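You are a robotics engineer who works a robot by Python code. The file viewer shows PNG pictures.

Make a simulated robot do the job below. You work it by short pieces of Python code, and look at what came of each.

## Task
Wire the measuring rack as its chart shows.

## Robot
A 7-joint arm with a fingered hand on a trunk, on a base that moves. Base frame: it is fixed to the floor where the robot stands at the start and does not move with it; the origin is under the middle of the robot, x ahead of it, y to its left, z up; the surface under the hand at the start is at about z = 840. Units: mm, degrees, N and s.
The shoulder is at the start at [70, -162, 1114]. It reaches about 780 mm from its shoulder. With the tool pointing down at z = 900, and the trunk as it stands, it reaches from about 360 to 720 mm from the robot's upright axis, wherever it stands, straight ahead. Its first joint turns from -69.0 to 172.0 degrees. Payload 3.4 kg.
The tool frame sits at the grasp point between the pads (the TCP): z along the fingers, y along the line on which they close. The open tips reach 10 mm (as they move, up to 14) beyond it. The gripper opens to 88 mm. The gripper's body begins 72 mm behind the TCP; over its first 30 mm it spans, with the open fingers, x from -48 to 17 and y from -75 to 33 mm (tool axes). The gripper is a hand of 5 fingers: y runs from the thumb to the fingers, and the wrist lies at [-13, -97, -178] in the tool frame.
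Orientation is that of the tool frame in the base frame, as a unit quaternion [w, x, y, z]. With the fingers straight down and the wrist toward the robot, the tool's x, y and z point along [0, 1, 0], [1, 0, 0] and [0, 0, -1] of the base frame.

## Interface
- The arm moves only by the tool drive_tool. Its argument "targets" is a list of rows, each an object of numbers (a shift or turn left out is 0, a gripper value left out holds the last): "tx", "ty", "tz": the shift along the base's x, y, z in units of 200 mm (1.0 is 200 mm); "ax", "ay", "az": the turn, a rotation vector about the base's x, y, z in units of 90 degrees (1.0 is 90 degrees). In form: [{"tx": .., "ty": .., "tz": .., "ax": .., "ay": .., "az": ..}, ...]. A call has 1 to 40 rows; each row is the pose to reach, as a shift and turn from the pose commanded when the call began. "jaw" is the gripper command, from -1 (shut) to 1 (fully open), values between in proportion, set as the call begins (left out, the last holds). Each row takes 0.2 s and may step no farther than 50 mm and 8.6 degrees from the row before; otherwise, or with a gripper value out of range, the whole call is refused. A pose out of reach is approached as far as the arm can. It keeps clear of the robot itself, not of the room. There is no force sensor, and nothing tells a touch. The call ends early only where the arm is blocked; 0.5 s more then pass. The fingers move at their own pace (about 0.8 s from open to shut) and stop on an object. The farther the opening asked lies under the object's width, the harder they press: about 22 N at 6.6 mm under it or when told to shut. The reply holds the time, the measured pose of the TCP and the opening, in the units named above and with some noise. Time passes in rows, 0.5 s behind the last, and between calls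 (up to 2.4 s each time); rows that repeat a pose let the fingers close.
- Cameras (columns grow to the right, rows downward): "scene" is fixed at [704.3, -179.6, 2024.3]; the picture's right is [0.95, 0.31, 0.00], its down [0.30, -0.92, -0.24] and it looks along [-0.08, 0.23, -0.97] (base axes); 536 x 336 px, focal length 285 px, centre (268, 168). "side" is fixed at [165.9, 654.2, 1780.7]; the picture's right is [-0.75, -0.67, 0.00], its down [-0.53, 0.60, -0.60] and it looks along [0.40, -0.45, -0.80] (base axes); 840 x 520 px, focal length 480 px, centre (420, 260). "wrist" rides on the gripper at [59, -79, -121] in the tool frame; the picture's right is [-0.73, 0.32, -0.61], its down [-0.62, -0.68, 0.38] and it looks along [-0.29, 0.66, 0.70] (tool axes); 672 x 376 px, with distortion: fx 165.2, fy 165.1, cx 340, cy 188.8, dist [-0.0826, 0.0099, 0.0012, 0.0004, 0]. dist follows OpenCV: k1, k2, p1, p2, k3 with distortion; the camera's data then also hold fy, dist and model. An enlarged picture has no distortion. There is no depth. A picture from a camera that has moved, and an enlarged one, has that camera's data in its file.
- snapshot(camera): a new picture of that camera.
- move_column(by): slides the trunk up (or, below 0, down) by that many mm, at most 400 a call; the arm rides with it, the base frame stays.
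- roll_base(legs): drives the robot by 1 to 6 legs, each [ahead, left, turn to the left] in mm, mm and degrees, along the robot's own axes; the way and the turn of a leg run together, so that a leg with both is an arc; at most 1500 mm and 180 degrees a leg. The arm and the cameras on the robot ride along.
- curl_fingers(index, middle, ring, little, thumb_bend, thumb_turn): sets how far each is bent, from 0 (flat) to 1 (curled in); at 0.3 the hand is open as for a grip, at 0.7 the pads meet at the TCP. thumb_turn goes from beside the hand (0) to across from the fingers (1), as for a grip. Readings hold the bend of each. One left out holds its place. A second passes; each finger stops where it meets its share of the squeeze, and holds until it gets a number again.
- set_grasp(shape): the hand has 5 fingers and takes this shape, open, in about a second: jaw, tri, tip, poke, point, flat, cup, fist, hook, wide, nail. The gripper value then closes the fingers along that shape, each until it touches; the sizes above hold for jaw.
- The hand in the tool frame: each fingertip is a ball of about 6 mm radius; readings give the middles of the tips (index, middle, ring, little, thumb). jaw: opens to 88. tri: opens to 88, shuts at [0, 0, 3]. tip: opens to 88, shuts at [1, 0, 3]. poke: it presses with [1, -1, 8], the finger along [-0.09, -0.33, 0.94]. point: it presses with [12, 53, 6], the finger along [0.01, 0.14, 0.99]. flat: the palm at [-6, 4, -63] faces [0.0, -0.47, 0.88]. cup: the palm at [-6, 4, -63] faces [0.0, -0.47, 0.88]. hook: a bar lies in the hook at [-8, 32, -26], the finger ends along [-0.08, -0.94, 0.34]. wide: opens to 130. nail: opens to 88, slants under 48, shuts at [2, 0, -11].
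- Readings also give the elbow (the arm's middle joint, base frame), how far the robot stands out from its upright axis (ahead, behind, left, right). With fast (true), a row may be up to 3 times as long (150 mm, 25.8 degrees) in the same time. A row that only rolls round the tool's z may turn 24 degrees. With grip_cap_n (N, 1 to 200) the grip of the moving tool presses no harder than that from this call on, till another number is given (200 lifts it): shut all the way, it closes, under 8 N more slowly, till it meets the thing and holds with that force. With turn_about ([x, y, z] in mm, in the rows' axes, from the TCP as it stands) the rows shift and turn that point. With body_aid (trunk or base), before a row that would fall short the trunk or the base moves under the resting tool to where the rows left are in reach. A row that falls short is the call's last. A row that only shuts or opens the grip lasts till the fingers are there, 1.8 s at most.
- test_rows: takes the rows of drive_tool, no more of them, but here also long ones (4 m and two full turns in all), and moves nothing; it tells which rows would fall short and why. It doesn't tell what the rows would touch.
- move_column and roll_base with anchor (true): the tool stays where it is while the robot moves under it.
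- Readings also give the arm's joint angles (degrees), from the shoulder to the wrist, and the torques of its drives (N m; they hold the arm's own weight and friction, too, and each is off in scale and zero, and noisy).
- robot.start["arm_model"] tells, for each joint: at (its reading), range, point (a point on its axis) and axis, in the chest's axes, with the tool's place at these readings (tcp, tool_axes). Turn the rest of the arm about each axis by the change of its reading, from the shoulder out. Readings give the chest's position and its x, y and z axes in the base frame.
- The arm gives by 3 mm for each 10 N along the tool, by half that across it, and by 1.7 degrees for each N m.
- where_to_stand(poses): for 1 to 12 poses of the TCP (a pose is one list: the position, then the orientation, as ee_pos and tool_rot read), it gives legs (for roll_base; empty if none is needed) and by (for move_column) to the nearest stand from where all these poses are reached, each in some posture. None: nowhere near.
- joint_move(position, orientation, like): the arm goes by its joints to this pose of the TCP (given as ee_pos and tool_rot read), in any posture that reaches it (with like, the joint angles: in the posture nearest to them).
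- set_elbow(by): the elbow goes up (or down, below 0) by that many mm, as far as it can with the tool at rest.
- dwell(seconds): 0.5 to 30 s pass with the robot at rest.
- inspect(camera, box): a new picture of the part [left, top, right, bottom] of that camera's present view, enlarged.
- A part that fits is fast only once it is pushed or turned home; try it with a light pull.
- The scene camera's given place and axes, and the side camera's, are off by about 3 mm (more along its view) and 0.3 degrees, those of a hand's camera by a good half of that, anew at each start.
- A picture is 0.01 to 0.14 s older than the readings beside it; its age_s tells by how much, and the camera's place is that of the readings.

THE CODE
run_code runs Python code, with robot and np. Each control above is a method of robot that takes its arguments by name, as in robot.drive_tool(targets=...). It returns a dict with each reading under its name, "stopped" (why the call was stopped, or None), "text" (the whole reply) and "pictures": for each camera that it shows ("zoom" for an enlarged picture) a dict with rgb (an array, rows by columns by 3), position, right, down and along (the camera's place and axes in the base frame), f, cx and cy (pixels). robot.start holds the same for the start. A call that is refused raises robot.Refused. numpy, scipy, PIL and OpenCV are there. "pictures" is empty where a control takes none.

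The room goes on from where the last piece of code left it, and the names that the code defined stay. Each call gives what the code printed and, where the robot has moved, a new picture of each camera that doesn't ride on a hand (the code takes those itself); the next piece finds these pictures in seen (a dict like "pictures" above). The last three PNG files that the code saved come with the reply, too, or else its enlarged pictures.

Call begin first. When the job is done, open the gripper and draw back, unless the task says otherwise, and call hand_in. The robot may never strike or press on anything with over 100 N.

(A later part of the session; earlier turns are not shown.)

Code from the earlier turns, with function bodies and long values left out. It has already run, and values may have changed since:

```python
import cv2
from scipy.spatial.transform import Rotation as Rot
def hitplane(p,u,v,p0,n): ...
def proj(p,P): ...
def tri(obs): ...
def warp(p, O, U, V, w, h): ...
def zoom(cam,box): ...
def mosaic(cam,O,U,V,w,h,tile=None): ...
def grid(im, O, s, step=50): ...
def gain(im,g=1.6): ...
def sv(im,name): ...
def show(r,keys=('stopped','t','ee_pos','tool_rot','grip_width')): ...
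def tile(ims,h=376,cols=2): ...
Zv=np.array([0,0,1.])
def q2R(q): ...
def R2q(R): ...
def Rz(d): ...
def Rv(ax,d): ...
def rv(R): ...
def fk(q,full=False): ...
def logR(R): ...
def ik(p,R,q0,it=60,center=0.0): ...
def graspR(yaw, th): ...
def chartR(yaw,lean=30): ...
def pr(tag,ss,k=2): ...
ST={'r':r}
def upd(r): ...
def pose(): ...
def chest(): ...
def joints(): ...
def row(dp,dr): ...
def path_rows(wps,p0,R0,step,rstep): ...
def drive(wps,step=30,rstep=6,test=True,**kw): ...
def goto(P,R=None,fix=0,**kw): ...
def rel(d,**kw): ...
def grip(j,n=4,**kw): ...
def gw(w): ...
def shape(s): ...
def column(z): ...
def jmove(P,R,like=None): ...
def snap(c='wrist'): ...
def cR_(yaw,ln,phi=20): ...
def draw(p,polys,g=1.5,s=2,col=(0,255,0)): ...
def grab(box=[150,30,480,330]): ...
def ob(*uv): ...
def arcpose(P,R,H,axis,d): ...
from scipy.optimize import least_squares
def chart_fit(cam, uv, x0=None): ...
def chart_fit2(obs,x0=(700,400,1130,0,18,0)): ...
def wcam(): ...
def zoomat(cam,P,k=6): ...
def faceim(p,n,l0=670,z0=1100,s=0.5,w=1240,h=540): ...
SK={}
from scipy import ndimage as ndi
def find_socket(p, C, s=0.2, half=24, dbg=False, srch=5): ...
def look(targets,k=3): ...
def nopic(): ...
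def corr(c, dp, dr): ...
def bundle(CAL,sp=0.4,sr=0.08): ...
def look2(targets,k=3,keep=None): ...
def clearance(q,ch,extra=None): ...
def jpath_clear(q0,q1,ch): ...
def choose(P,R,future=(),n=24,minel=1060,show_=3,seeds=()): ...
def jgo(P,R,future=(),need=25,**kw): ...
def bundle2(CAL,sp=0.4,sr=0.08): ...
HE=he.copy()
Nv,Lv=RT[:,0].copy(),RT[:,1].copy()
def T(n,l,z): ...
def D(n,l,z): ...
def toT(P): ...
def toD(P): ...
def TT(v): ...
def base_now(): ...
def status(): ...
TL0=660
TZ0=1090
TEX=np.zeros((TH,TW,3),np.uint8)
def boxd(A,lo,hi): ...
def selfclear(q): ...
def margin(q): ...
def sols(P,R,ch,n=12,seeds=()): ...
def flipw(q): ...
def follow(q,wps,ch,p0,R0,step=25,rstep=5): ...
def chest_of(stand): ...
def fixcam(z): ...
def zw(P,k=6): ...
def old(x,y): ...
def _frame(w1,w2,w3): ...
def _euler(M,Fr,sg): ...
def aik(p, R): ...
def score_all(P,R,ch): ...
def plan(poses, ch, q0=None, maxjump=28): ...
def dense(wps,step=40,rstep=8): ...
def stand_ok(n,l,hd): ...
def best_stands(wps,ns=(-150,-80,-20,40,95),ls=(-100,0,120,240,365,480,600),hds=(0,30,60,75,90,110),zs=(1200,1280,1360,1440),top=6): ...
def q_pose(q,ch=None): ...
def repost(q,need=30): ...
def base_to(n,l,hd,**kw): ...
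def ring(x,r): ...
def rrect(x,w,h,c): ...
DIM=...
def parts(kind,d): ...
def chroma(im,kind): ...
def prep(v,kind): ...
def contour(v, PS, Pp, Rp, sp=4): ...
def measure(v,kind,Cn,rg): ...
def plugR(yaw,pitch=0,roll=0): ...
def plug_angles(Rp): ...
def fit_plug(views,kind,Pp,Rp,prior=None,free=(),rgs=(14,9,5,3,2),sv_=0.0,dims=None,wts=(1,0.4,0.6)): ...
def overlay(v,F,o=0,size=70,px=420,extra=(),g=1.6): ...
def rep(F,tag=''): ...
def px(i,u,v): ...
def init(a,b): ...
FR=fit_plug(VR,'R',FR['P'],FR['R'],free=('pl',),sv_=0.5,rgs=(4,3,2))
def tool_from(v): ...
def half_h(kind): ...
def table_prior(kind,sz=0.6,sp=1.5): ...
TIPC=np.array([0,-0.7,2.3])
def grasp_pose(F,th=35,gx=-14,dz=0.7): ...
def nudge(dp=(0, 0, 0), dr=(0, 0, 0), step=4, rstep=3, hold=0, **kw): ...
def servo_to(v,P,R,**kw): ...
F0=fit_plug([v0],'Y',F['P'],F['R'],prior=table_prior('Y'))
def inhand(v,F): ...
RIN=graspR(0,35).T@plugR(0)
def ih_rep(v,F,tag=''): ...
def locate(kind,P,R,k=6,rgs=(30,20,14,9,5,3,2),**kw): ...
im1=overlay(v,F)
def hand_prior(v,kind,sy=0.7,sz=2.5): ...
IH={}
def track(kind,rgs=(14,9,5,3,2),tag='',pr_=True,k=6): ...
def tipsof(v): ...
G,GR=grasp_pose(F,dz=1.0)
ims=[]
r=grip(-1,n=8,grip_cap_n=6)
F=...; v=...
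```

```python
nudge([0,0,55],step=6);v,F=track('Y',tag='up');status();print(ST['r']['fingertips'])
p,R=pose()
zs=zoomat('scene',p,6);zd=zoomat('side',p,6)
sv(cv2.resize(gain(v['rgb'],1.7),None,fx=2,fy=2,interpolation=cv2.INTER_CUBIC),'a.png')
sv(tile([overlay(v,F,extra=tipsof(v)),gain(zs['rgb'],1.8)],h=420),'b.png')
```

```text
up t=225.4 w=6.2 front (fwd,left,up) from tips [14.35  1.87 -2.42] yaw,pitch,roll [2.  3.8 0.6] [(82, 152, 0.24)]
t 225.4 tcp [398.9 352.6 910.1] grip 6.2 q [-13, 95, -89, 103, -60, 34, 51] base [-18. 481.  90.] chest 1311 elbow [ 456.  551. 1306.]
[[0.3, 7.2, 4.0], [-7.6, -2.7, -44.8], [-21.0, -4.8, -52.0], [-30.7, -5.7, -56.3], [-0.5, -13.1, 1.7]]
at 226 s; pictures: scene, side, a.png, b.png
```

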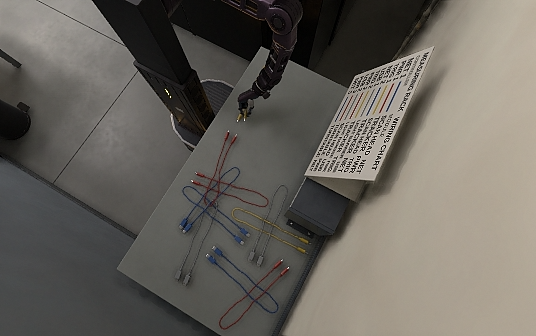

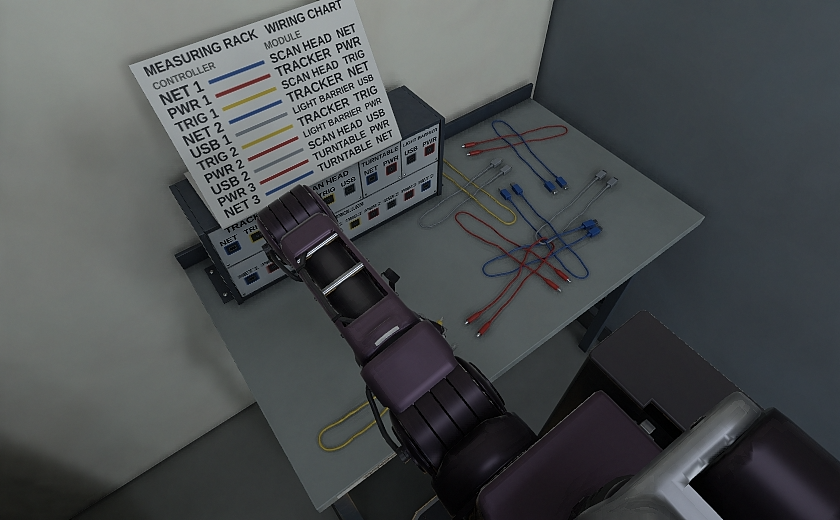

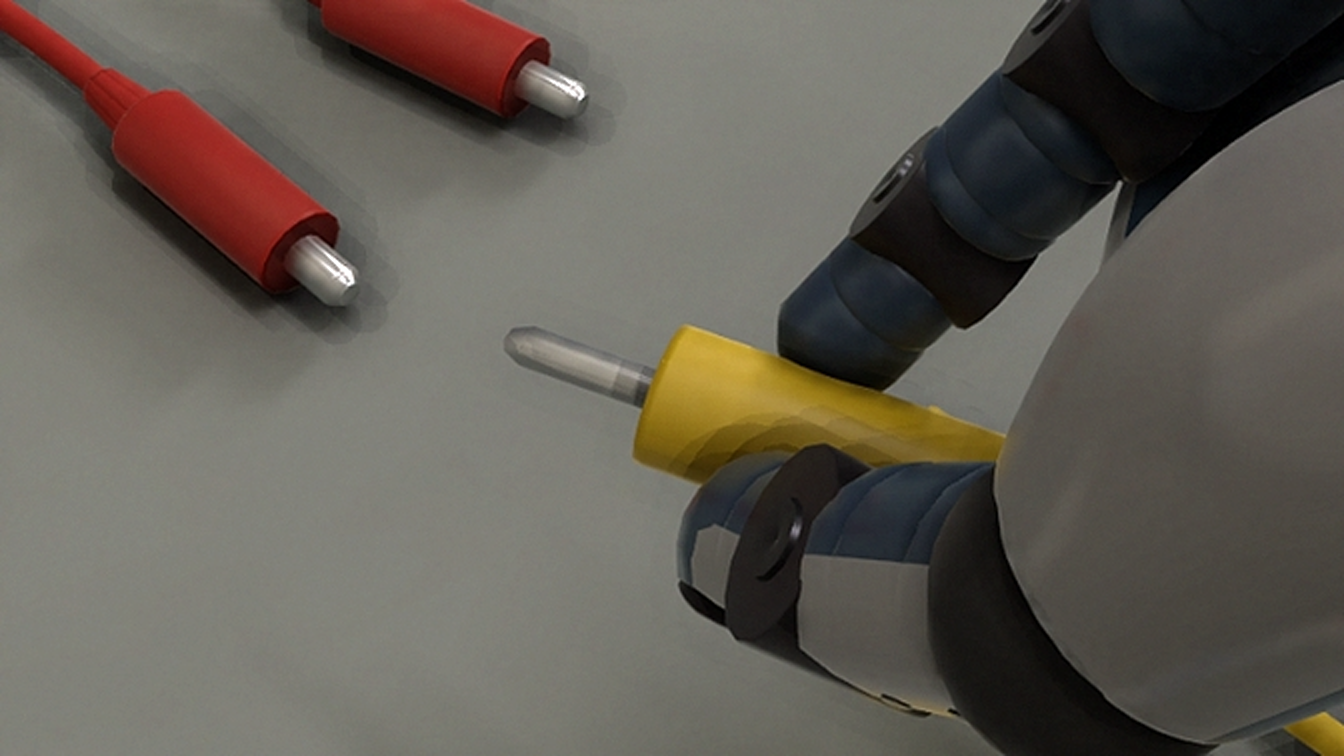

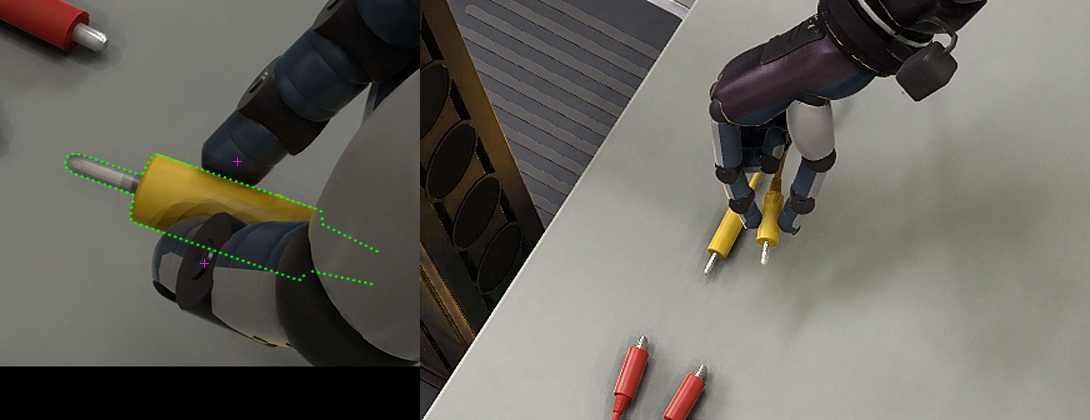

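```python
def add_mask(v,tips=None):
    p,R=tool_from(v);ft=np.array(ST['r']['fingertips'] if tips is None else tips,float);m=np.zeros(v['rgb'].shape[:2],np.uint8)
    def caps(a,b,ra,rb):
        for t in np.linspace(0,1,12):
            X=p+R@(np.array(a)*(1-t)+np.array(b)*t);u=proj(v,X);rr=(ra*(1-t)+rb*t)*v['f']/((X-v['position'])@v['along'])
            cv2.circle(m,(int(round(u[0])),int(round(u[1]))),int(round(rr)),255,-1)
    ti,tt=ft[0],ft[4]
    caps(ti,ti+[0,3,-10],7.8,7.5)
    caps(tt,tt+[0,-6,-14],8.3,8.5);caps(tt+[0,-6,-14],tt*0.5+[0,-23,-33],7.5,7.5);caps(tt*0.5+[0,-23,-38],[0,-35,-60],10.5,14)
    v['mask']=m;return v
G5=cv2.resize(TEX.max(2),None,fx=0.5,fy=0.5,interpolation=cv2.INTER_AREA).astype(np.float32)
def hp(a): a=np.log(a+15);return ndi.gaussian_filter(a,0.8)-ndi.gaussian_filter(a,8)
G5h=hp(G5)
_e=cv2.cornerMinEigenVal(G5h,21,3);_e[:45]=0;_e[-45:]=0;_e[:,:55]=0;_e[:,-30:]=0;_e[228:256]=0
FEAT=[];_ee=_e.copy()
while True:
    j,i=np.unravel_index(_ee.argmax(),_ee.shape)
    if _ee[j,i]<0.06*_e.max(): break
    FEAT.append((i,j));_ee[max(0,j-20):j+21,max(0,i-20):i+21]=0
FEAT=np.array(FEAT);FX=np.stack([np.full(len(FEAT),748.),TL0-(FEAT[:,0]*0.5+0.125),TZ0-(FEAT[:,1]*0.5+0.125)],1);print(len(FEAT))
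def move_cam(v,dp,dr,c=None):
    c=v['position'] if c is None else c;Q=Rot.from_rotvec(np.radians(dr)).as_matrix();o=dict(v)
    o.update(position=c+Q@(v['position']-c)+dp,right=Q@v['right'],down=Q@v['down'],along=Q@v['along']);return o
def match_face(v,srch):
    out=[];h=16;m=int(srch/0.5);H,W=v['rgb'].shape[:2]
    X=TT(FX);ok=(X-v['position'])@v['along']>20
    for (i,j),x in zip(FEAT[ok],X[ok]):
        cs=proj(v,np.array([x+a*Lv*9+b*Zv*9 for a in(-1,1) for b in(-1,1)]))
        if cs.min()<1 or cs[:,0].max()>W-2 or cs[:,1].max()>H-2: continue
        J=np.stack([proj(v,x+Lv)-proj(v,x),proj(v,x+Zv)-proj(v,x)],1);sg=np.linalg.svd(J)[1]
        if sg[1]<0.55: continue
        n=h+m+12;im=warp(v,x+Lv*n*0.5+Zv*n*0.5,-Lv*0.5,-Zv*0.5,2*n+1,2*n+1).max(2).astype(np.float32);a=hp(im)[12:-12,12:-12]
        cc=cv2.matchTemplate(a,G5h[j-h:j+h+1,i-h:i+h+1],cv2.TM_CCOEFF_NORMED);b,c=np.unravel_index(cc.argmax(),cc.shape)
        if cc[b,c]<0.72 or b in(0,2*m) or c in(0,2*m): continue
        nb=cc[b-1:b+2,c-1:c+2];g=np.array([nb[1,2]-nb[1,0],nb[2,1]-nb[0,1]])/2;xy=(nb[2,2]+nb[0,0]-nb[0,2]-nb[2,0])/4
        Hh=np.array([[nb[1,2]+nb[1,0]-2*nb[1,1],xy],[xy,nb[2,1]+nb[0,1]-2*nb[1,1]]])
        if np.linalg.det(Hh)<=0: continue
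        d=np.clip(-np.linalg.solve(Hh,g),-1,1)
        out.append((x,proj(v,x-Lv*(c+d[0]-m)*0.5-Zv*(b+d[1]-m)*0.5),max(1,sg[0]/3)))
    return out
def register(views,srch=(6,2),sp=2.0,sr=0.3,x0=None):
    x=np.zeros(6) if x0 is None else np.array(x0,float)
    for sr_ in srch:
        M=[match_face(move_cam(v,x[:3],x[3:]),sr_) for v in views];n=sum(map(len,M))
        if n<4: return x,(n,0,None)
        def f(y):
            r=[((proj(move_cam(v,y[:3],y[3:]),np.array([a[0] for a in m]))-np.array([a[1] for a in m]))/np.array([a[2] for a in m])[:,None]).ravel()/0.3 for v,m in zip(views,M) if m]
            return np.concatenate(r+[y[:3]/sp,y[3:]/sr])
        s=least_squares(f,x,loss='soft_l1');s=least_squares(f,s.x,loss='cauchy',f_scale=1.5);x=s.x
    e=np.linalg.norm(s.fun[:2*n].reshape(-1,2),axis=1)*0.3
    return x,(n,int((e<0.7).sum()),round(float(np.median(e)),2))
def track(kind,rgs=(14,9,5,3,2),tag='',pr_=True,k=6):
    a,B=IH['a'],IH['B'];p,R=pose()
    v=add_mask(zw(p+R@TIPC+R@RIN[:,0]*16,k));p,R=tool_from(v)
    F=fit_plug([v],kind,p+R@a,R@B,prior=hand_prior(v,kind),rgs=rgs)
    IH['a'],IH['B']=inhand(v,F)
    if pr_: ih_rep(v,F,f"{tag} t={ST['r']['t']} w={ST['r']['grip_width']}")
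    return v,F
def hand_for(sock,gap,kind,dy=0,dz=0,ang=(0,0,0)):
    # tool pose that puts the plug's tip gap mm before the face
    Rp=plugR(*ang);B=IH['B']
    if kind in 'YR': 
        r_=Rot.from_matrix(RIN.T@B).as_euler('ZYX')[2];B=B@Rv([1,0,0],-np.degrees(r_))
    R=Rp@B.T;P=TT(SK[sock]+[-gap,dy,dz])-Rp[:,0]*DIM[kind]['pl']
    return P-R@IH['a'],R
P,R=hand_for('TRIG1',25,'Y');p,Q=pose()
drive([(p+Zv*20,Q),(P-Nv*50+Zv*10,R),(P,R)],step=15,rstep=4);status()
v,F=track('Y',tag='front')
va=zw(TT(SK['TRIG1'])+Zv*45-Lv*10,3)
x,inf=register([v,va]);print('reg',toD(x[:3]).round(2),toD(x[3:]).round(2),inf)
im=v['rgb'].copy();im[v['mask']>0]=im[v['mask']>0]//2+40
sv(tile([overlay(dict(v,rgb=im),F),gain(va['rgb'])],h=420),'a.png');sv(cv2.resize(gain(v['rgb'],1.7),None,fx=2,fy=2,interpolation=cv2.INTER_CUBIC),'b.png')
```

```text
221
t 231.1 tcp [694.9 494.7 905.3] grip 6.2 q [-9, 88, -69, 63, -101, 48, 8] base [-18. 481.  90.] chest 1311 elbow [ 455.  553. 1272.]
front t=231.1 w=6.2 front (fwd,left,up) from tips [14.09  2.58 -0.91] yaw,pitch,roll [ 7.9 16.1 -0.3] [(53, 149, 0.2)]
reg [ 0.05 -0.27 -0.5 ] [ 0.03 -0.07  0.01] (31, 29, 0.13)
at 231 s; pictures: scene, side, a.png, b.png
```

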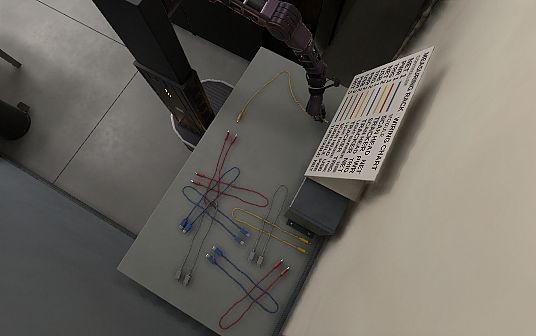

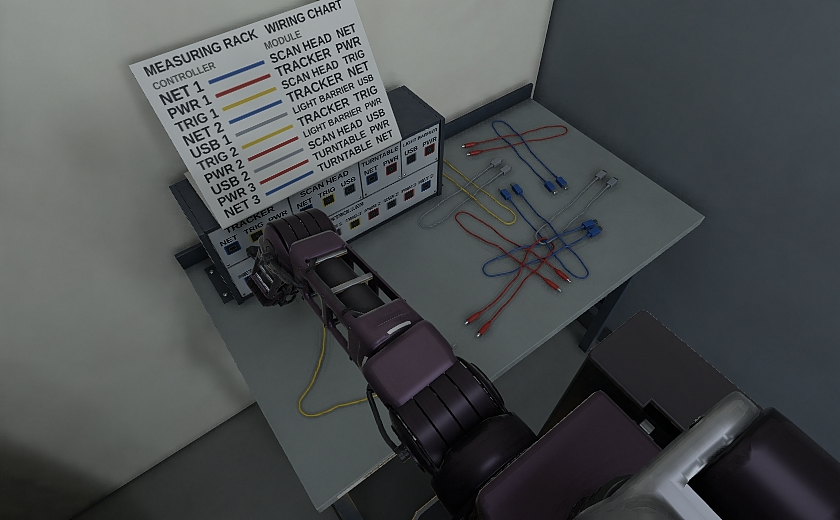

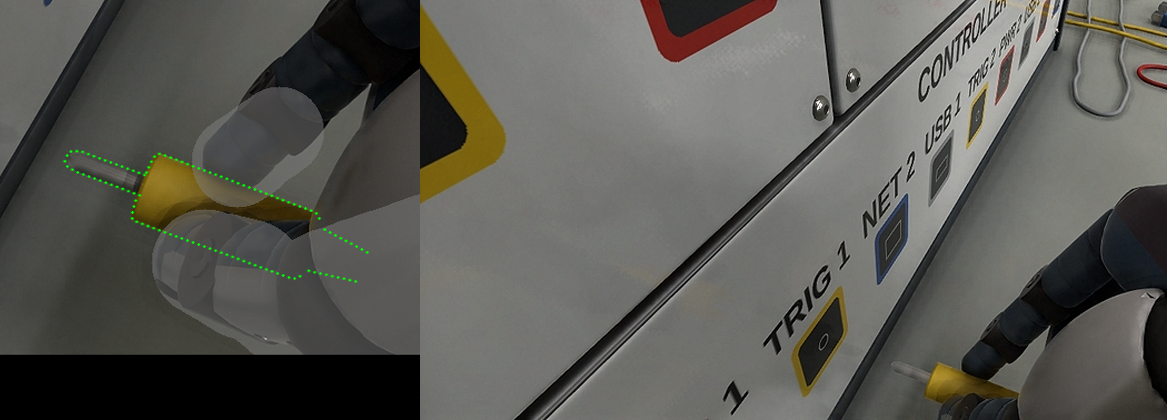

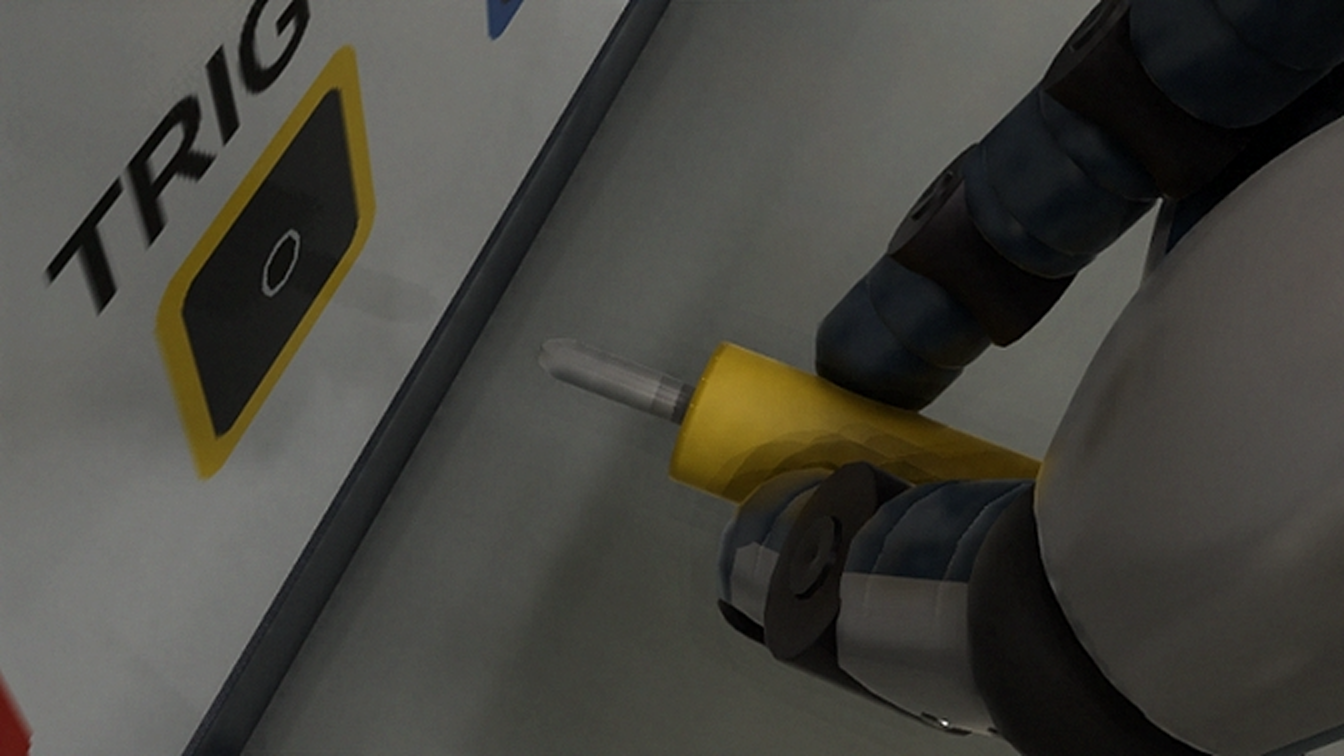

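```python
import inspect as _insp
def fit_plug(views,kind,Pp,Rp,prior=None,free=(),rgs=(14,9,5,3,2),sv_=None,dims=None,wts=(1,0.4,0.6),dv0=None):
    d=dict(dims or DIM[kind]);Pp=np.array(Pp,float);nv=len(views);dv=np.zeros((nv,3)) if dv0 is None else np.array(dv0,float)
    SV=np.zeros(nv) if sv_ is None else np.broadcast_to(np.array(sv_,float),(nv,));iv=np.where(SV>0)[0]
    for rg in rgs:
        PS=parts(kind,d);data=[]
        for v,o in zip(views,dv):
            sc=v['f']/np.linalg.norm(Pp-v['position']);r_=max(2,rg*min(1,sc/3.5))
            Cn=contour(v,PS,Pp+o,Rp,sp=max(1.5,0.8*sc))
            off,ok=measure(v,kind,Cn,r_);data.append((Cn[ok],off[ok],len(Cn),max(1,r_/2)))
        def unpack(x):
            dd=dict(d);dd.update({k:d[k]+x[6+i] for i,k in enumerate(free)});o=dv.copy();o[iv]+=x[6+len(free):].reshape(-1,3)
            return Pp+x[:3],cv2.Rodrigues(np.radians(x[3:6]))[0]@Rp,dd,o
        def f(x,raw=False):
            P_,R_,dd,dv_=unpack(x-1);PS_=parts(kind,dd) if free else PS;A=np.vstack(PS_);o_=np.r_[0,np.cumsum([len(p) for p in PS_])];r=[];rw=[];x=x-1
            for v,o,(Cn,off,_,sg) in zip(views,dv_,data):
                k=Cn[:,0].astype(int);X=A[o_[k]+Cn[:,1].astype(int)]*(1-Cn[:,3:4])+A[o_[k]+Cn[:,2].astype(int)]*Cn[:,3:4]
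                e=((proj(v,X@R_.T+P_+o)-Cn[:,4:6])*Cn[:,6:8]).sum(1)-off;rw.append(e)
                c=0.6*sg;r.append(np.sign(e)*c*np.sqrt(np.log1p((e/c)**2))/(0.7*sg)*np.array(wts)[k])
            if raw: return rw
            r.append((dv_[iv]/SV[iv,None]).ravel());r.append(x[:6]*0.03)
            if kind in 'YR': r.append([x[3:6]@R_[:,0]])
            if free: r.append(x[6:6+len(free)]*0.3)
            if prior: r.append(np.asarray(prior(P_,R_),float))
            return np.concatenate(r)
        s=least_squares(f,np.ones(6+len(free)+3*len(iv)),method='trf',max_nfev=30,diff_step=1e-4)
        rw=f(s.x,True);Pp,Rp,d,dv=unpack(s.x-1)
    info=[(int((np.abs(e)<1).sum()),dt[2],round(float(np.median(np.abs(e))),2) if len(e) else None) for e,dt in zip(rw,data)]
    try: cov=np.linalg.inv(s.jac.T@s.jac)[:6,:6]
    except Exception: cov=np.eye(6)*99
    return dict(P=Pp,R=Rp,d=d,dv=dv,info=info,cov=cov,kind=kind)
def coarse_shift(v,F,rad=12):
    # best image shift of the plug's coloured outline, as a shift in mm across the view
    im,ch=prep(v,F['kind']);PS=parts(F['kind'],F['d']);sc=v['f']/((F['P']-v['position'])@v['along'])
    m=np.zeros(ch.shape,np.float32)
    for p_ in PS[:2]: cv2.fillConvexPoly(m,cv2.convexHull(np.round(proj(v,p_@F['R'].T+F['P'])).astype(np.int32)),1)
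    k=int(2*sc)*2+1;t=m*2-cv2.dilate(m,np.ones((k,k)));ys,xs=np.where(t!=0);n=int(rad*sc)
    c=np.pad(np.clip(ch/40,0,1),n).astype(np.float32);y0,y1,x0,x1=ys.min(),ys.max()+1,xs.min(),xs.max()+1
    cc=cv2.matchTemplate(c[y0:y1+2*n,x0:x1+2*n],t[y0:y1,x0:x1],cv2.TM_CCORR);j,i=np.unravel_index(cc.argmax(),cc.shape)
    return (v['right']*(i-n)+v['down']*(j-n))/sc
def lock(F):
    return lambda P,R: np.r_[(P-F['P'])/0.01,rv(R@F['R'].T)/0.05]
zs=fixcam(zoomat('scene',FR['P'],6));o=coarse_shift(zs,FR)
Fs=fit_plug([zs],'R',FR['P'],FR['R'],prior=lock(FR),sv_=20,dv0=[o],rgs=(7,5,3));print('red on table: offset',toD(o).round(2),toD(Fs['dv'][0]).round(2),Fs['info'])
SCAL=[(FR['P'].copy(),zs,proj(zs,FR['P']+Fs['dv'][0]))]
im0=overlay(zs,Fs,Fs['dv'][0])
zs=fixcam(zoomat('scene',F['P'],6));o=coarse_shift(zs,F);print(toD(o))
F2=fit_plug([v,zs],'Y',F['P'],F['R'],prior=hand_prior(v,'Y'),sv_=[0,20],dv0=[[0,0,0],o],rgs=(9,7,5,3,2));ih_rep(v,F2,'two views');print(toD(F2['dv'][1]).round(2),np.sqrt(np.diag(F2['cov'])).round(2))
sv(tile([im0,overlay(v,F2),overlay(zs,F2,F2['dv'][1])],h=420,cols=3),'a.png')
```

```text
red on table: offset [ 5.46  0.69 -0.53] [  2.     3.46 -12.57] [(80, 89, 0.16)]
[2.97280305 3.26482657 0.34227942]
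two views front (fwd,left,up) from tips [14.3   1.97 -2.  ] yaw,pitch,roll [2.2 6.8 1.2] [(57, 153, 0.13), (57, 107, 0.3)]
[ -0.11  11.07 -20.23] [0.06 0.35 0.59 0.98 0.5  0.29]
at 231 s; pictures: a.png
```

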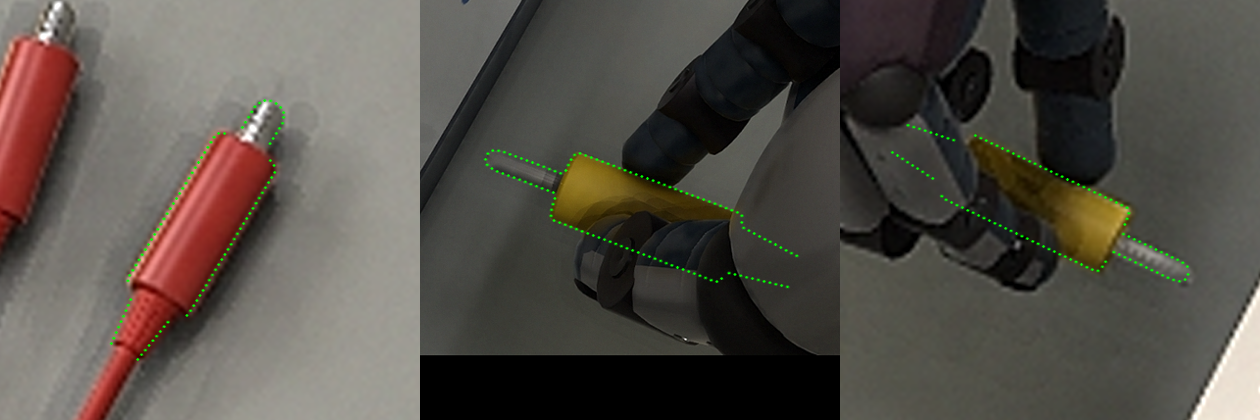

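```python
SOFF=dict(o=None)
def hand_prior(v,kind,sy=0.7,sz=2.5):
    p,R=tool_from(v);ft=np.array(ST['r']['fingertips']);c=p+R@np.array([0.8,0.5*(-0.7)+0.5*(ft[0,1]+ft[4,1])/2,2.6]);Q=R@RIN
    def f(P,Rp):
        ax=Rp[:,0];x=P+ax*((c-P)@ax);e=Q.T@(x-c);return [e[1]/sy,e[2]/sz]
    return f
SCN=dict(cal=False,x=np.zeros(6))
def scene_view(P,k=6):
    z=fixcam(zoomat('scene',P,k));x=SCN['x'];return move_cam(z,x[:3],x[3:])
LAST={}
def sight(sock,kind,rgs=(12,8,5,3,2),tag='',use_scene=True,sv_s=None):
    a,B=IH['a'],IH['B'];p,R=pose()
    v=zw(p+R@TIPC+R@RIN[:,0]*22,6)
    va=zw(TT(SK[sock])+Zv*42-Lv*10,3)
    x,inf=register([v,va],srch=(4,1.5));v=add_mask(move_cam(v,x[:3],x[3:]))
    p,R=tool_from(v);F=dict(P=p+R@a,R=R@B,d=DIM[kind],kind=kind)
    views=[v];sv2=[0];dv0=[np.zeros(3)]
    if use_scene:
        zs=scene_view(F['P']);views.append(zs)
        if SCN['cal']: sv2.append(sv_s or 0.35);dv0.append(np.zeros(3))
        else: sv2.append(4);dv0.append(coarse_shift(zs,F,rad=8))
    F=fit_plug(views,kind,F['P'],F['R'],prior=hand_prior(v,kind),sv_=sv2,dv0=dv0,rgs=rgs)
    IH['a'],IH['B']=inhand(v,F)
    tip=toT(F['P']+F['R'][:,0]*DIM[kind]['pl'])-SK[sock];an=plug_angles(F['R'])
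    E=RIN.T@IH['B'];y,p_,r_=Rot.from_matrix(E).as_euler('ZYX',degrees=True)
    print(f"{tag} tip {tip.round(2)} ang {an.round(1)} | in hand {(RIN.T@(IH['a']-TIPC)).round(1)} {np.round([y,-p_,r_],1)} w {ST['r']['grip_width']} | reg {inf} fit {F['info']} ds {toD(F['dv'][-1]).round(1)}")
    LAST.update(v=v,F=F,views=views,tip=tip,ang=an,x=x,va=va,sock=sock);return tip,an
def aim(sock,gap,kind,dy=0,dz=0,ang=(0,0,0),**kw):
    P,R=hand_for(sock,gap,kind,dy,dz,ang);return servo_to(LAST['v'],P,R,**kw)
def pic(px=420,size=70):
    F=LAST['F'];C=TT(SK[LAST['sock']])
    return [overlay(v,F,o,extra=[C],px=px,size=size) for v,o in zip(LAST['views'],F['dv'])]
IH['a'],IH['B']=inhand(v,F2)
sight('TRIG1','Y');aim('TRIG1',12,'Y');sight('TRIG1','Y');aim('TRIG1',3,'Y',step=3);sight('TRIG1','Y');status()
sv(tile(pic(560),h=560),'a.png')
```

```text
tip [-25.17   1.43   3.18] ang [0.3 3.8 1.7] | in hand [14.2  2.2 -1.6] [2.1 7.  1.5] w 6.2 | reg (30, 30, 0.12) fit [(60, 153, 0.1), (59, 108, 0.22)] ds [ 0.7  1.3 -0.6]
 tip [-11.88  -0.64  -0.59] ang [-0.3  0.5  0.9] | in hand [14.1  2.4 -1.1] [2.1 7.8 1.4] w 6.2 | reg (19, 19, 0.19) fit [(62, 153, 0.27), (57, 108, 0.16)] ds [0.7 1.5 0. ]
 tip [-2.54  0.13  0.65] ang [0.  0.6 1.5] | in hand [14.1  2.4 -1.1] [1.9 8.1 1.5] w 6.2 | reg (14, 14, 0.13) fit [(70, 153, 0.2), (41, 109, 0.22)] ds [ 0.8  1.1 -0.2]
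t 234.0 tcp [716.7 494.2 904.5] grip 6.2 q [-8, 84, -67, 49, -91, 49, -10] base [-18. 481.  90.] chest 1311 elbow [ 450.  551. 1252.]
at 234 s; pictures: scene, side, a.png
```

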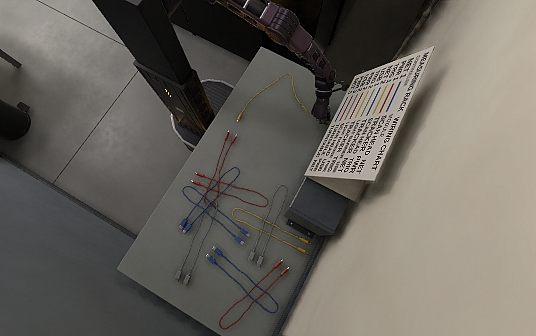

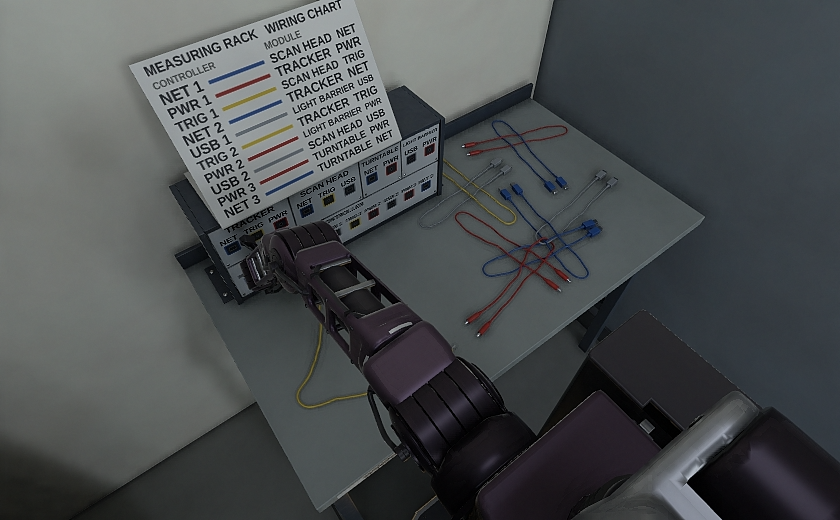

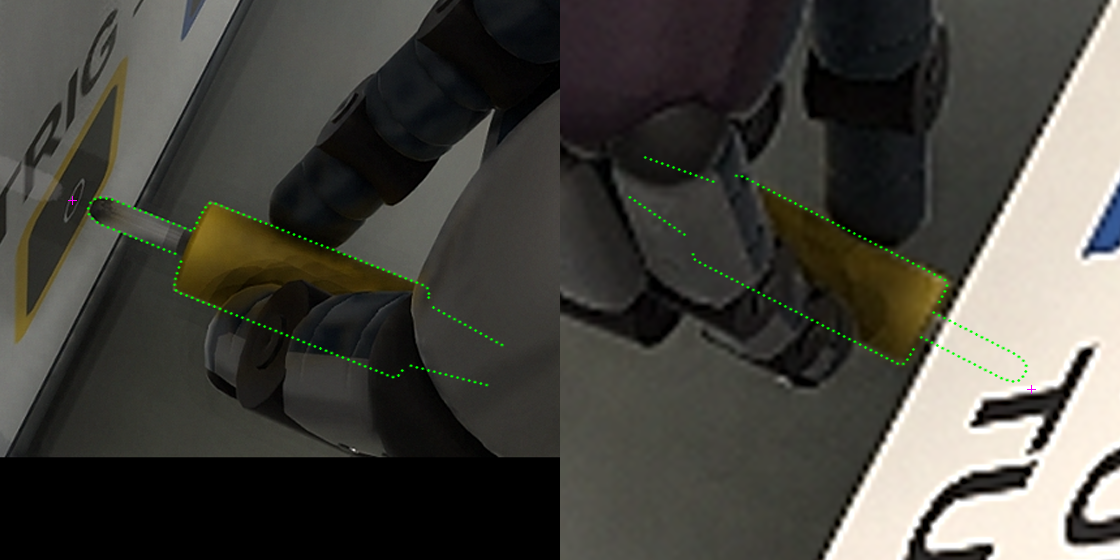

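```python
cpos=LAST['v']['position'];print(toT(cpos))
zs=scene_view(cpos,6);zd=fixcam(zoomat('side',cpos,6))
def lines(z,segs,marks=(),s=2,g=1.8):
    return draw(z,list(segs)+[[m] for m in marks],g=g,s=s)
cz=toT(cpos)
segs=[[T(n_,cz[1]-40,cz[2]+10),T(n_,cz[1]+60,cz[2]+10)] for n_ in (700,710,720,730,740)]
sv(lines(zs,segs,[cpos]),'a.png');sv(lines(zd,[],[cpos],s=1,g=2.2),'b.png')
```

```text
[ 716.64993153  574.96926284 1039.61126361]
at 234 s; pictures: a.png, b.png
```

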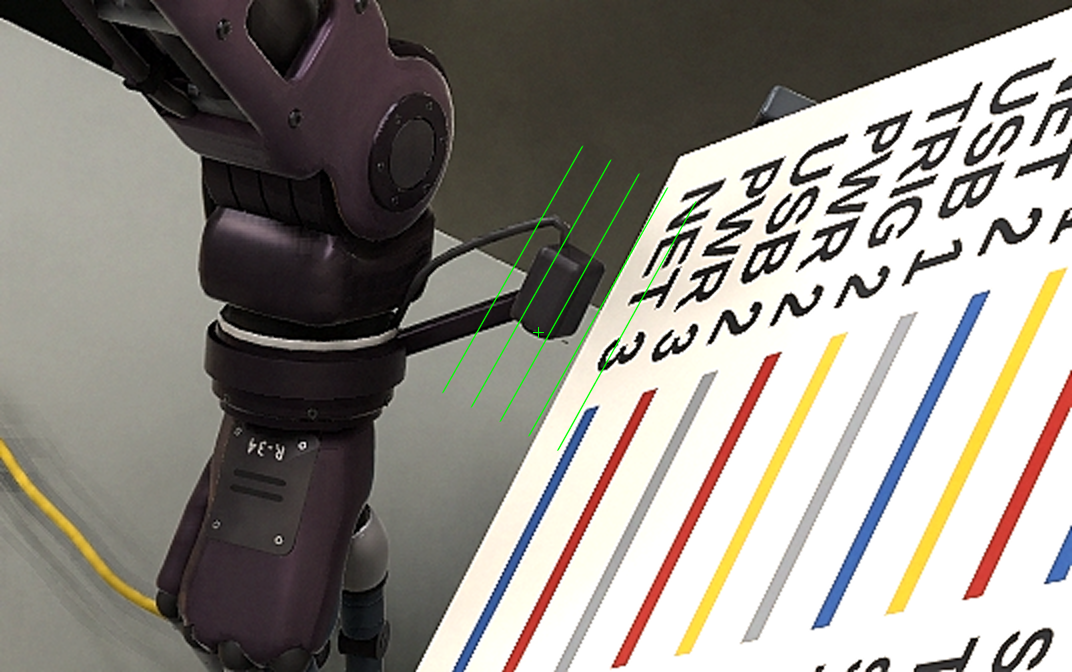

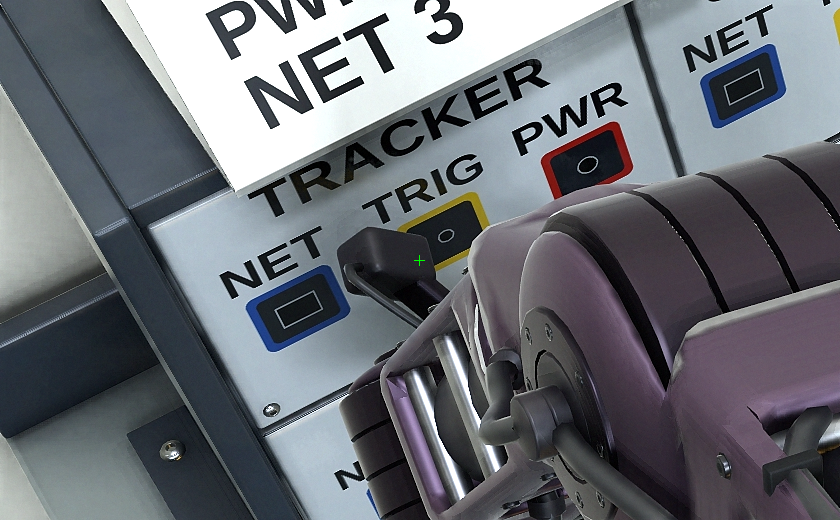

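```python
def keep_prior(F0,sp=0.4,sr=1.5):
    return lambda P,R: np.r_[(P-R[:,0]*14-(F0['P']-F0['R'][:,0]*14))/sp,np.degrees(logR(R@F0['R'].T))/sr]
def hide_face(v,F):
    # the part of the pin that is inside the rack cannot be seen
    m=v['mask'].copy();d=748-toT(F['P'])[0]
    if d<F['d']['pl']+1.5:
        X=np.array([[x,y,z] for x in (max(d-1.5,0),20) for y in(-9,9) for z in(-7,7)] if F['kind'] not in 'YR' else np.vstack([ring(max(d-1.5,0),3.5),ring(20,3.5)]))
        cv2.fillConvexPoly(m,cv2.convexHull(np.round(proj(v,X@F['R'].T+F['P'])).astype(np.int32)),255)
    return dict(v,mask=m)
def sight(sock,kind,rgs=(12,8,5,3,2),tag='',use_scene=True,sv_s=None,keep=None):
    a,B=IH['a'],IH['B'];p,R=pose()
    v=zw(p+R@TIPC+R@RIN[:,0]*22,6)
    va=zw(TT(SK[sock])+Zv*42-Lv*10,3)
    x,inf=register([v,va],srch=(4,1.5));v=add_mask(move_cam(v,x[:3],x[3:]))
    p,R=tool_from(v);F=dict(P=p+R@a,R=R@B,d=DIM[kind],kind=kind)
    views=[hide_face(v,F)];sv2=[0];dv0=[np.zeros(3)]
    if use_scene:
        zs=scene_view(F['P']);views.append(zs);pri=hand_prior(v,kind)
        if SCN['cal']: sv2.append(sv_s or 0.35);dv0.append(np.zeros(3))
        else: sv2.append(4);dv0.append(coarse_shift(zs,F,rad=8))
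    else: pri=keep_prior(F,*(keep or ()))
    F=fit_plug(views,kind,F['P'],F['R'],prior=pri,sv_=sv2,dv0=dv0,rgs=rgs)
    IH['a'],IH['B']=inhand(v,F)
    tip=toT(F['P']+F['R'][:,0]*DIM[kind]['pl'])-SK[sock];an=plug_angles(F['R'])
    E=RIN.T@IH['B'];y,p_,r_=Rot.from_matrix(E).as_euler('ZYX',degrees=True)
    print(f"{tag} tip {tip.round(2)} gap {748-toT(F['P'])[0]:.1f} ang {an.round(1)} | hand {(RIN.T@(IH['a']-TIPC)).round(1)} {np.round([y,-p_,r_],1)} w {ST['r']['grip_width']} tcp {(toT(p)-SK[sock]).round(1)} | reg {inf[1:]} fit {F['info']}"+(f" ds {toD(F['dv'][-1]).round(1)}" if use_scene else ''))
    LAST.update(v=v,F=F,views=views,tip=tip,ang=an,x=x,va=va,sock=sock,tcp=toT(p));return tip,an
HIST=[dict(LAST)]
aim('TRIG1',1,'Y');sight('TRIG1','Y',use_scene=False);ims=pic()
for i in range(2):
    nudge(D(2,0,0),step=1);sight('TRIG1','Y',use_scene=False);ims+=pic();print(ST['r']['joint torques'])
sv(tile(ims,h=420,cols=3),'a.png')
```

```text
tip [-1.04 -0.27 -0.09] gap 14.6 ang [0.1 0.3 1.7] | hand [14.1  2.5 -0.9] [2.  8.6 1.5] w 6.2 tcp [-29.6  -3.    4.9] | reg (11, 0.17) fit [(63, 153, 0.18)]
 tip [0.64 0.43 1.12] gap 13.0 ang [-0.5  2.   1.8] | hand [14.   2.5 -0.5] [ 1.4 10.5  1.5] w 6.2 tcp [-27.9  -2.2   5.2] | reg (8, 0.15) fit [(58, 152, 0.19)]
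[0.86, 16.38, 1.1, -2.54, -0.34, 0.36, 0.03]
 tip [0.54 0.94 1.76] gap 13.0 ang [1.2 3.4 1.6] | hand [13.6  2.9 -0.2] [ 3.1 11.7  1.1] w 6.2 tcp [-27.6  -2.5   5.2] | reg (0, None) fit [(55, 152, 0.15)]
[0.57, 16.9, 0.86, -2.66, -0.5, 0.19, 0.05]
at 237 s; pictures: scene, side, a.png
```

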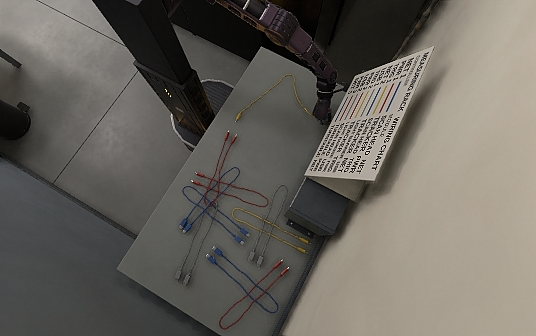

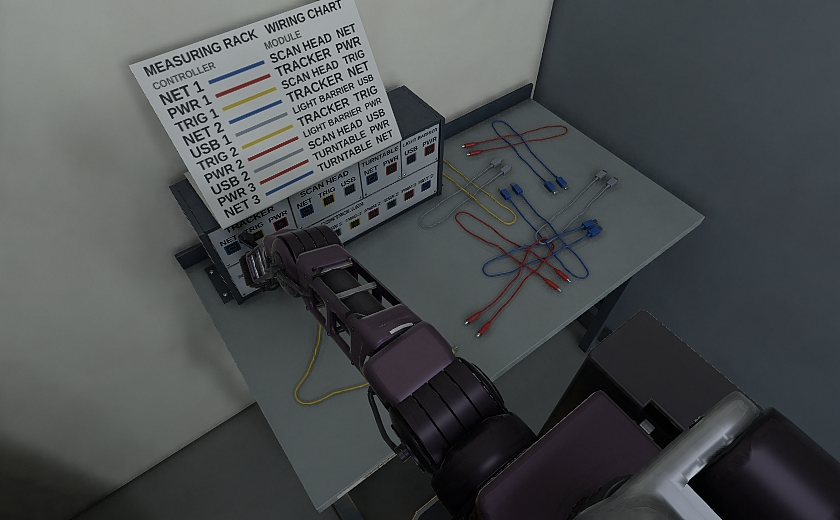

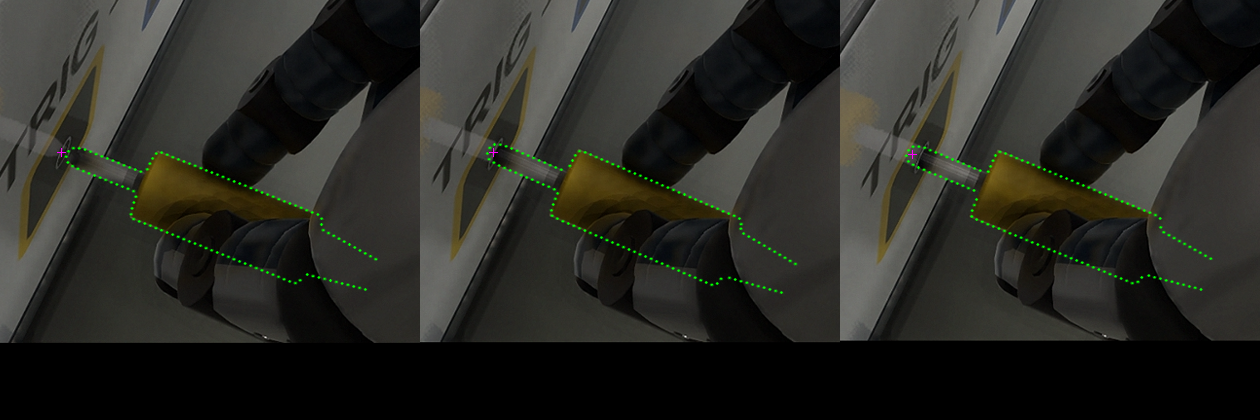

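```python
def face_view(k=3):
    c=corr(wcam(),HE[:3],HE[3:]);X=TT(FX);d=X-c['position'];dep=d@c['along'];dist=np.linalg.norm(d,axis=1)
    ok=(dep>0.42*dist);uv=proj(c,X[ok]);res=(165*k/dist[ok])*((d[ok]@Nv)/dist[ok])
    good=(res>0.6)&(uv[:,0]>5)&(uv[:,1]>5)&(uv[:,1]<371)&(uv[:,0]<340);uv=uv[good];w_=np.minimum(res[good],2.0)
    a,b=672/k,376/k;best=(-1,0,0)
    for l in range(0,int(345-a*0.5),12):
        for t in range(0,int(376-b)+1,12):
            sc=w_[(uv[:,0]>l+10)&(uv[:,0]<l+a-10)&(uv[:,1]>t+8)&(uv[:,1]<t+b-8)].sum()
            if sc>best[0]: best=(sc,l,t)
    _,l,t=best;z=zoom('wrist',[l,t,round(l+a),round(t+b)]);z['cam']='wrist';return fixcam(z)
def sight(sock,kind,rgs=(12,8,5,3,2),tag='',use_scene=True,sv_s=None,keep=None):
    a,B=IH['a'],IH['B'];p,R=pose()
    v=zw(p+R@TIPC+R@RIN[:,0]*22,6)
    va=face_view(2.5)
    x,inf=register([v,va],srch=(4,1.5));v=add_mask(move_cam(v,x[:3],x[3:]))
    p,R=tool_from(v);F=dict(P=p+R@a,R=R@B,d=DIM[kind],kind=kind)
    views=[hide_face(v,F)];sv2=[0];dv0=[np.zeros(3)]
    if use_scene:
        zs=scene_view(F['P']);views.append(zs);pri=hand_prior(v,kind)
        if SCN['cal']: sv2.append(sv_s or 0.35);dv0.append(np.zeros(3))
        else: sv2.append(4);dv0.append(coarse_shift(zs,F,rad=8))
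    else: pri=keep_prior(dict(P=p+R@IH['a2'],R=R@IH['B2']),*(keep or ()))
    F=fit_plug(views,kind,F['P'],F['R'],prior=pri,sv_=sv2,dv0=dv0,rgs=rgs)
    IH['a'],IH['B']=inhand(v,F)
    if use_scene: IH['a2'],IH['B2']=IH['a'],IH['B']
    tip=toT(F['P']+F['R'][:,0]*DIM[kind]['pl'])-SK[sock];an=plug_angles(F['R'])
    E=RIN.T@IH['B'];y,p_,r_=Rot.from_matrix(E).as_euler('ZYX',degrees=True)
    print(f"{tag} tip {tip.round(2)} gap {748-toT(F['P'])[0]:.1f} ang {an.round(1)} | hand {(RIN.T@(IH['a']-TIPC)).round(1)} {np.round([y,-p_,r_],1)} w {ST['r']['grip_width']} tcp {(toT(p)-SK[sock]).round(1)} | reg {inf[1:]} fit {F['info']}"+(f" ds {toD(F['dv'][-1]).round(1)}" if use_scene else ''))
    LAST.update(v=v,F=F,views=views,tip=tip,ang=an,x=x,va=va,sock=sock,tcp=toT(p));return tip,an
def keep_prior(F0,sp=0.3,sr=0.8):
    c0=F0['P']-F0['R'][:,0]*14
    return lambda P,R: np.r_[(F0['R'].T@(P-R[:,0]*14-c0))/np.array([3,sp,sp]),np.degrees(logR(R@F0['R'].T))/sr]
IH['a2'],IH['B2']=inhand(HIST[0]['v'],HIST[0]['F'])
sight('TRIG1','Y',use_scene=False)
def crop(v,P,size=30,px=420,g=2.2):
    c=proj(v,P);sc=v['f']/((P-v['position'])@v['along']);k=px/(size*sc)
    return cv2.warpAffine(gain(v['rgb'],g),np.array([[k,0,px/2-k*c[0]],[0,k,px/2-k*c[1]]]),(px,px),flags=cv2.INTER_CUBIC)
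sv(tile([crop(LAST['v'],TT(SK['TRIG1'])-Nv*5),gain(LAST['va']['rgb'])],h=420),'a.png')
```

```text
tip [0.42 0.18 0.38] gap 13.2 ang [-0.3  0.7  1.8] | hand [13.5  2.5 -1. ] [1.5 9.  1.6] w 6.2 tcp [-27.6  -2.5   5.2] | reg (0, None) fit [(55, 152, 0.23)]
at 237 s; pictures: a.png
```

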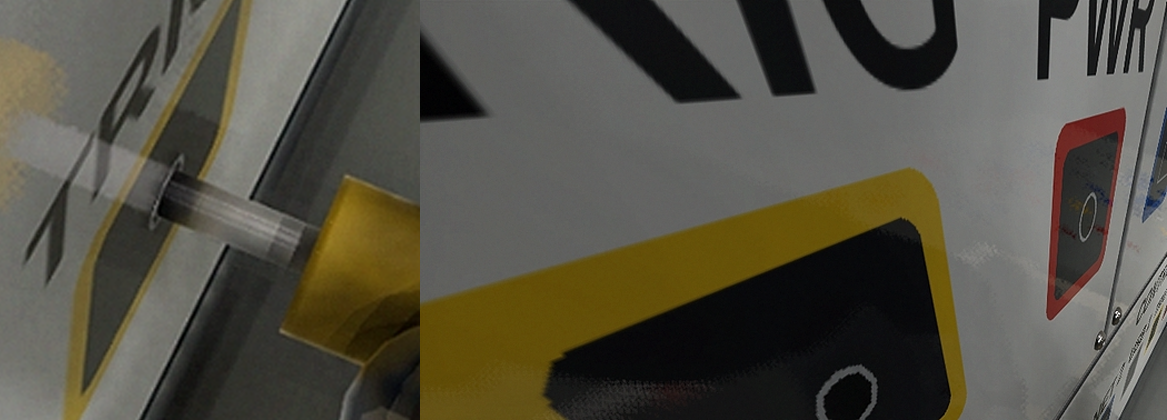

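```python
def register2(views,srch=(4,1.5)):
    dist=748-toT(views[0]['position'])[0]
    if dist>45:
        x,inf=register(views,srch=srch)
        if inf[1]>=8: return x,inf
    best=None
    for dn in (0,0.6,-0.6,1.2,-1.2,1.8,-1.8,2.5,-2.5):
        x0=np.r_[Nv*dn,0,0,0];n=sum(len(match_face(move_cam(v,x0[:3],x0[3:]),srch[0])) for v in views)
        if best is None or n>best[0]: best=(n,x0)
    return register(views,srch=(srch[0],2.5,1.5),x0=best[1],sp=1.5,sr=0.15)
def sight(sock,kind,rgs=(12,8,5,3,2),tag='',use_scene=True,sv_s=None,keep=None):
    a,B=IH['a'],IH['B'];p,R=pose()
    v=zw(p+R@TIPC+R@RIN[:,0]*22,6)
    va=face_view(2.5)
    x,inf=register2([v,va]);v=add_mask(move_cam(v,x[:3],x[3:]))
    p,R=tool_from(v);F=dict(P=p+R@a,R=R@B,d=DIM[kind],kind=kind)
    views=[hide_face(v,F)];sv2=[0];dv0=[np.zeros(3)]
    if use_scene:
        zs=scene_view(F['P']);views.append(zs);pri=hand_prior(v,kind)
        if SCN['cal']: sv2.append(sv_s or 0.35);dv0.append(np.zeros(3))
        else: sv2.append(4);dv0.append(coarse_shift(zs,F,rad=8))
    else: pri=keep_prior(dict(P=p+R@IH['a2'],R=R@IH['B2']),*(keep or ()))
    F=fit_plug(views,kind,F['P'],F['R'],prior=pri,sv_=sv2,dv0=dv0,rgs=rgs)
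    IH['a'],IH['B']=inhand(v,F)
    if use_scene: IH['a2'],IH['B2']=IH['a'],IH['B']
    tip=toT(F['P']+F['R'][:,0]*DIM[kind]['pl'])-SK[sock];an=plug_angles(F['R'])
    E=RIN.T@IH['B'];y,p_,r_=Rot.from_matrix(E).as_euler('ZYX',degrees=True)
    print(f"{tag} tip {tip.round(2)} gap {748-toT(F['P'])[0]:.1f} ang {an.round(1)} | hand {(RIN.T@(IH['a']-TIPC)).round(1)} {np.round([y,-p_,r_],1)} w {ST['r']['grip_width']} tcp {(toT(p)-SK[sock]).round(1)} | reg {inf[1:]} fit {F['info']}"+(f" ds {toD(F['dv'][-1]).round(1)}" if use_scene else ''))
    LAST.update(v=v,F=F,views=views,tip=tip,ang=an,x=x,va=va,sock=sock,tcp=toT(p));return tip,an
sight('TRIG1','Y',use_scene=False);ims=[]
for i in range(3):
    nudge(D(3,0,0),step=1);sight('TRIG1','Y',use_scene=False);ims.append(crop(LAST['v'],TT(SK['TRIG1'])-Nv*12,45));print(ST['r']['joint torques'],toT(pose()[0]).round(1))
sv(tile(ims,h=420,cols=3),'a.png')
```

```text
tip [1.67 0.33 0.53] gap 11.9 ang [-0.3  0.6  1.8] | hand [13.5  2.5 -1. ] [1.5 9.  1.6] w 6.2 tcp [-26.3  -2.3   5.4] | reg (6, 0.22) fit [(52, 152, 0.2)]
 tip [2.79 0.21 0.43] gap 10.8 ang [-0.6  0.7  1.8] | hand [12.3  2.2 -1.1] [1.2 9.1 1.6] w 5.5 tcp [-23.9  -2.1   5.2] | reg (6, 0.16) fit [(44, 152, 0.2)]
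[0.74, 17.79, 1.05, -3.41, -0.79, -0.04, 0.11] [723.3 494.4 904. ]
 tip [8.4  0.93 0.79] gap 5.2 ang [ 0.5 -0.6  1.7] | hand [14.   2.7 -1.3] [2.3 7.9 1.5] w 6.3 tcp [-19.9  -2.1   6.3] | reg (4, 0.13) fit [(5, 153, 0.34)]
[0.56, 17.15, 1.14, -2.05, -0.4, -0.3, 0.1] [728.1 493.7 904.8]
 tip [12.02 -0.09  1.21] gap 1.6 ang [ 0.1 -0.2  1.8] | hand [15.4  2.4 -0.9] [1.9 8.1 1.5] w 3.7 tcp [-17.8  -2.7   6.4] | reg (4, 0.05) fit [(1, 153, 1.62)]
[1.39, 16.5, 1.54, -2.86, -0.53, -0.41, 0.05] [729.9 493.4 905.2]
at 240 s; pictures: scene, side, a.png
```

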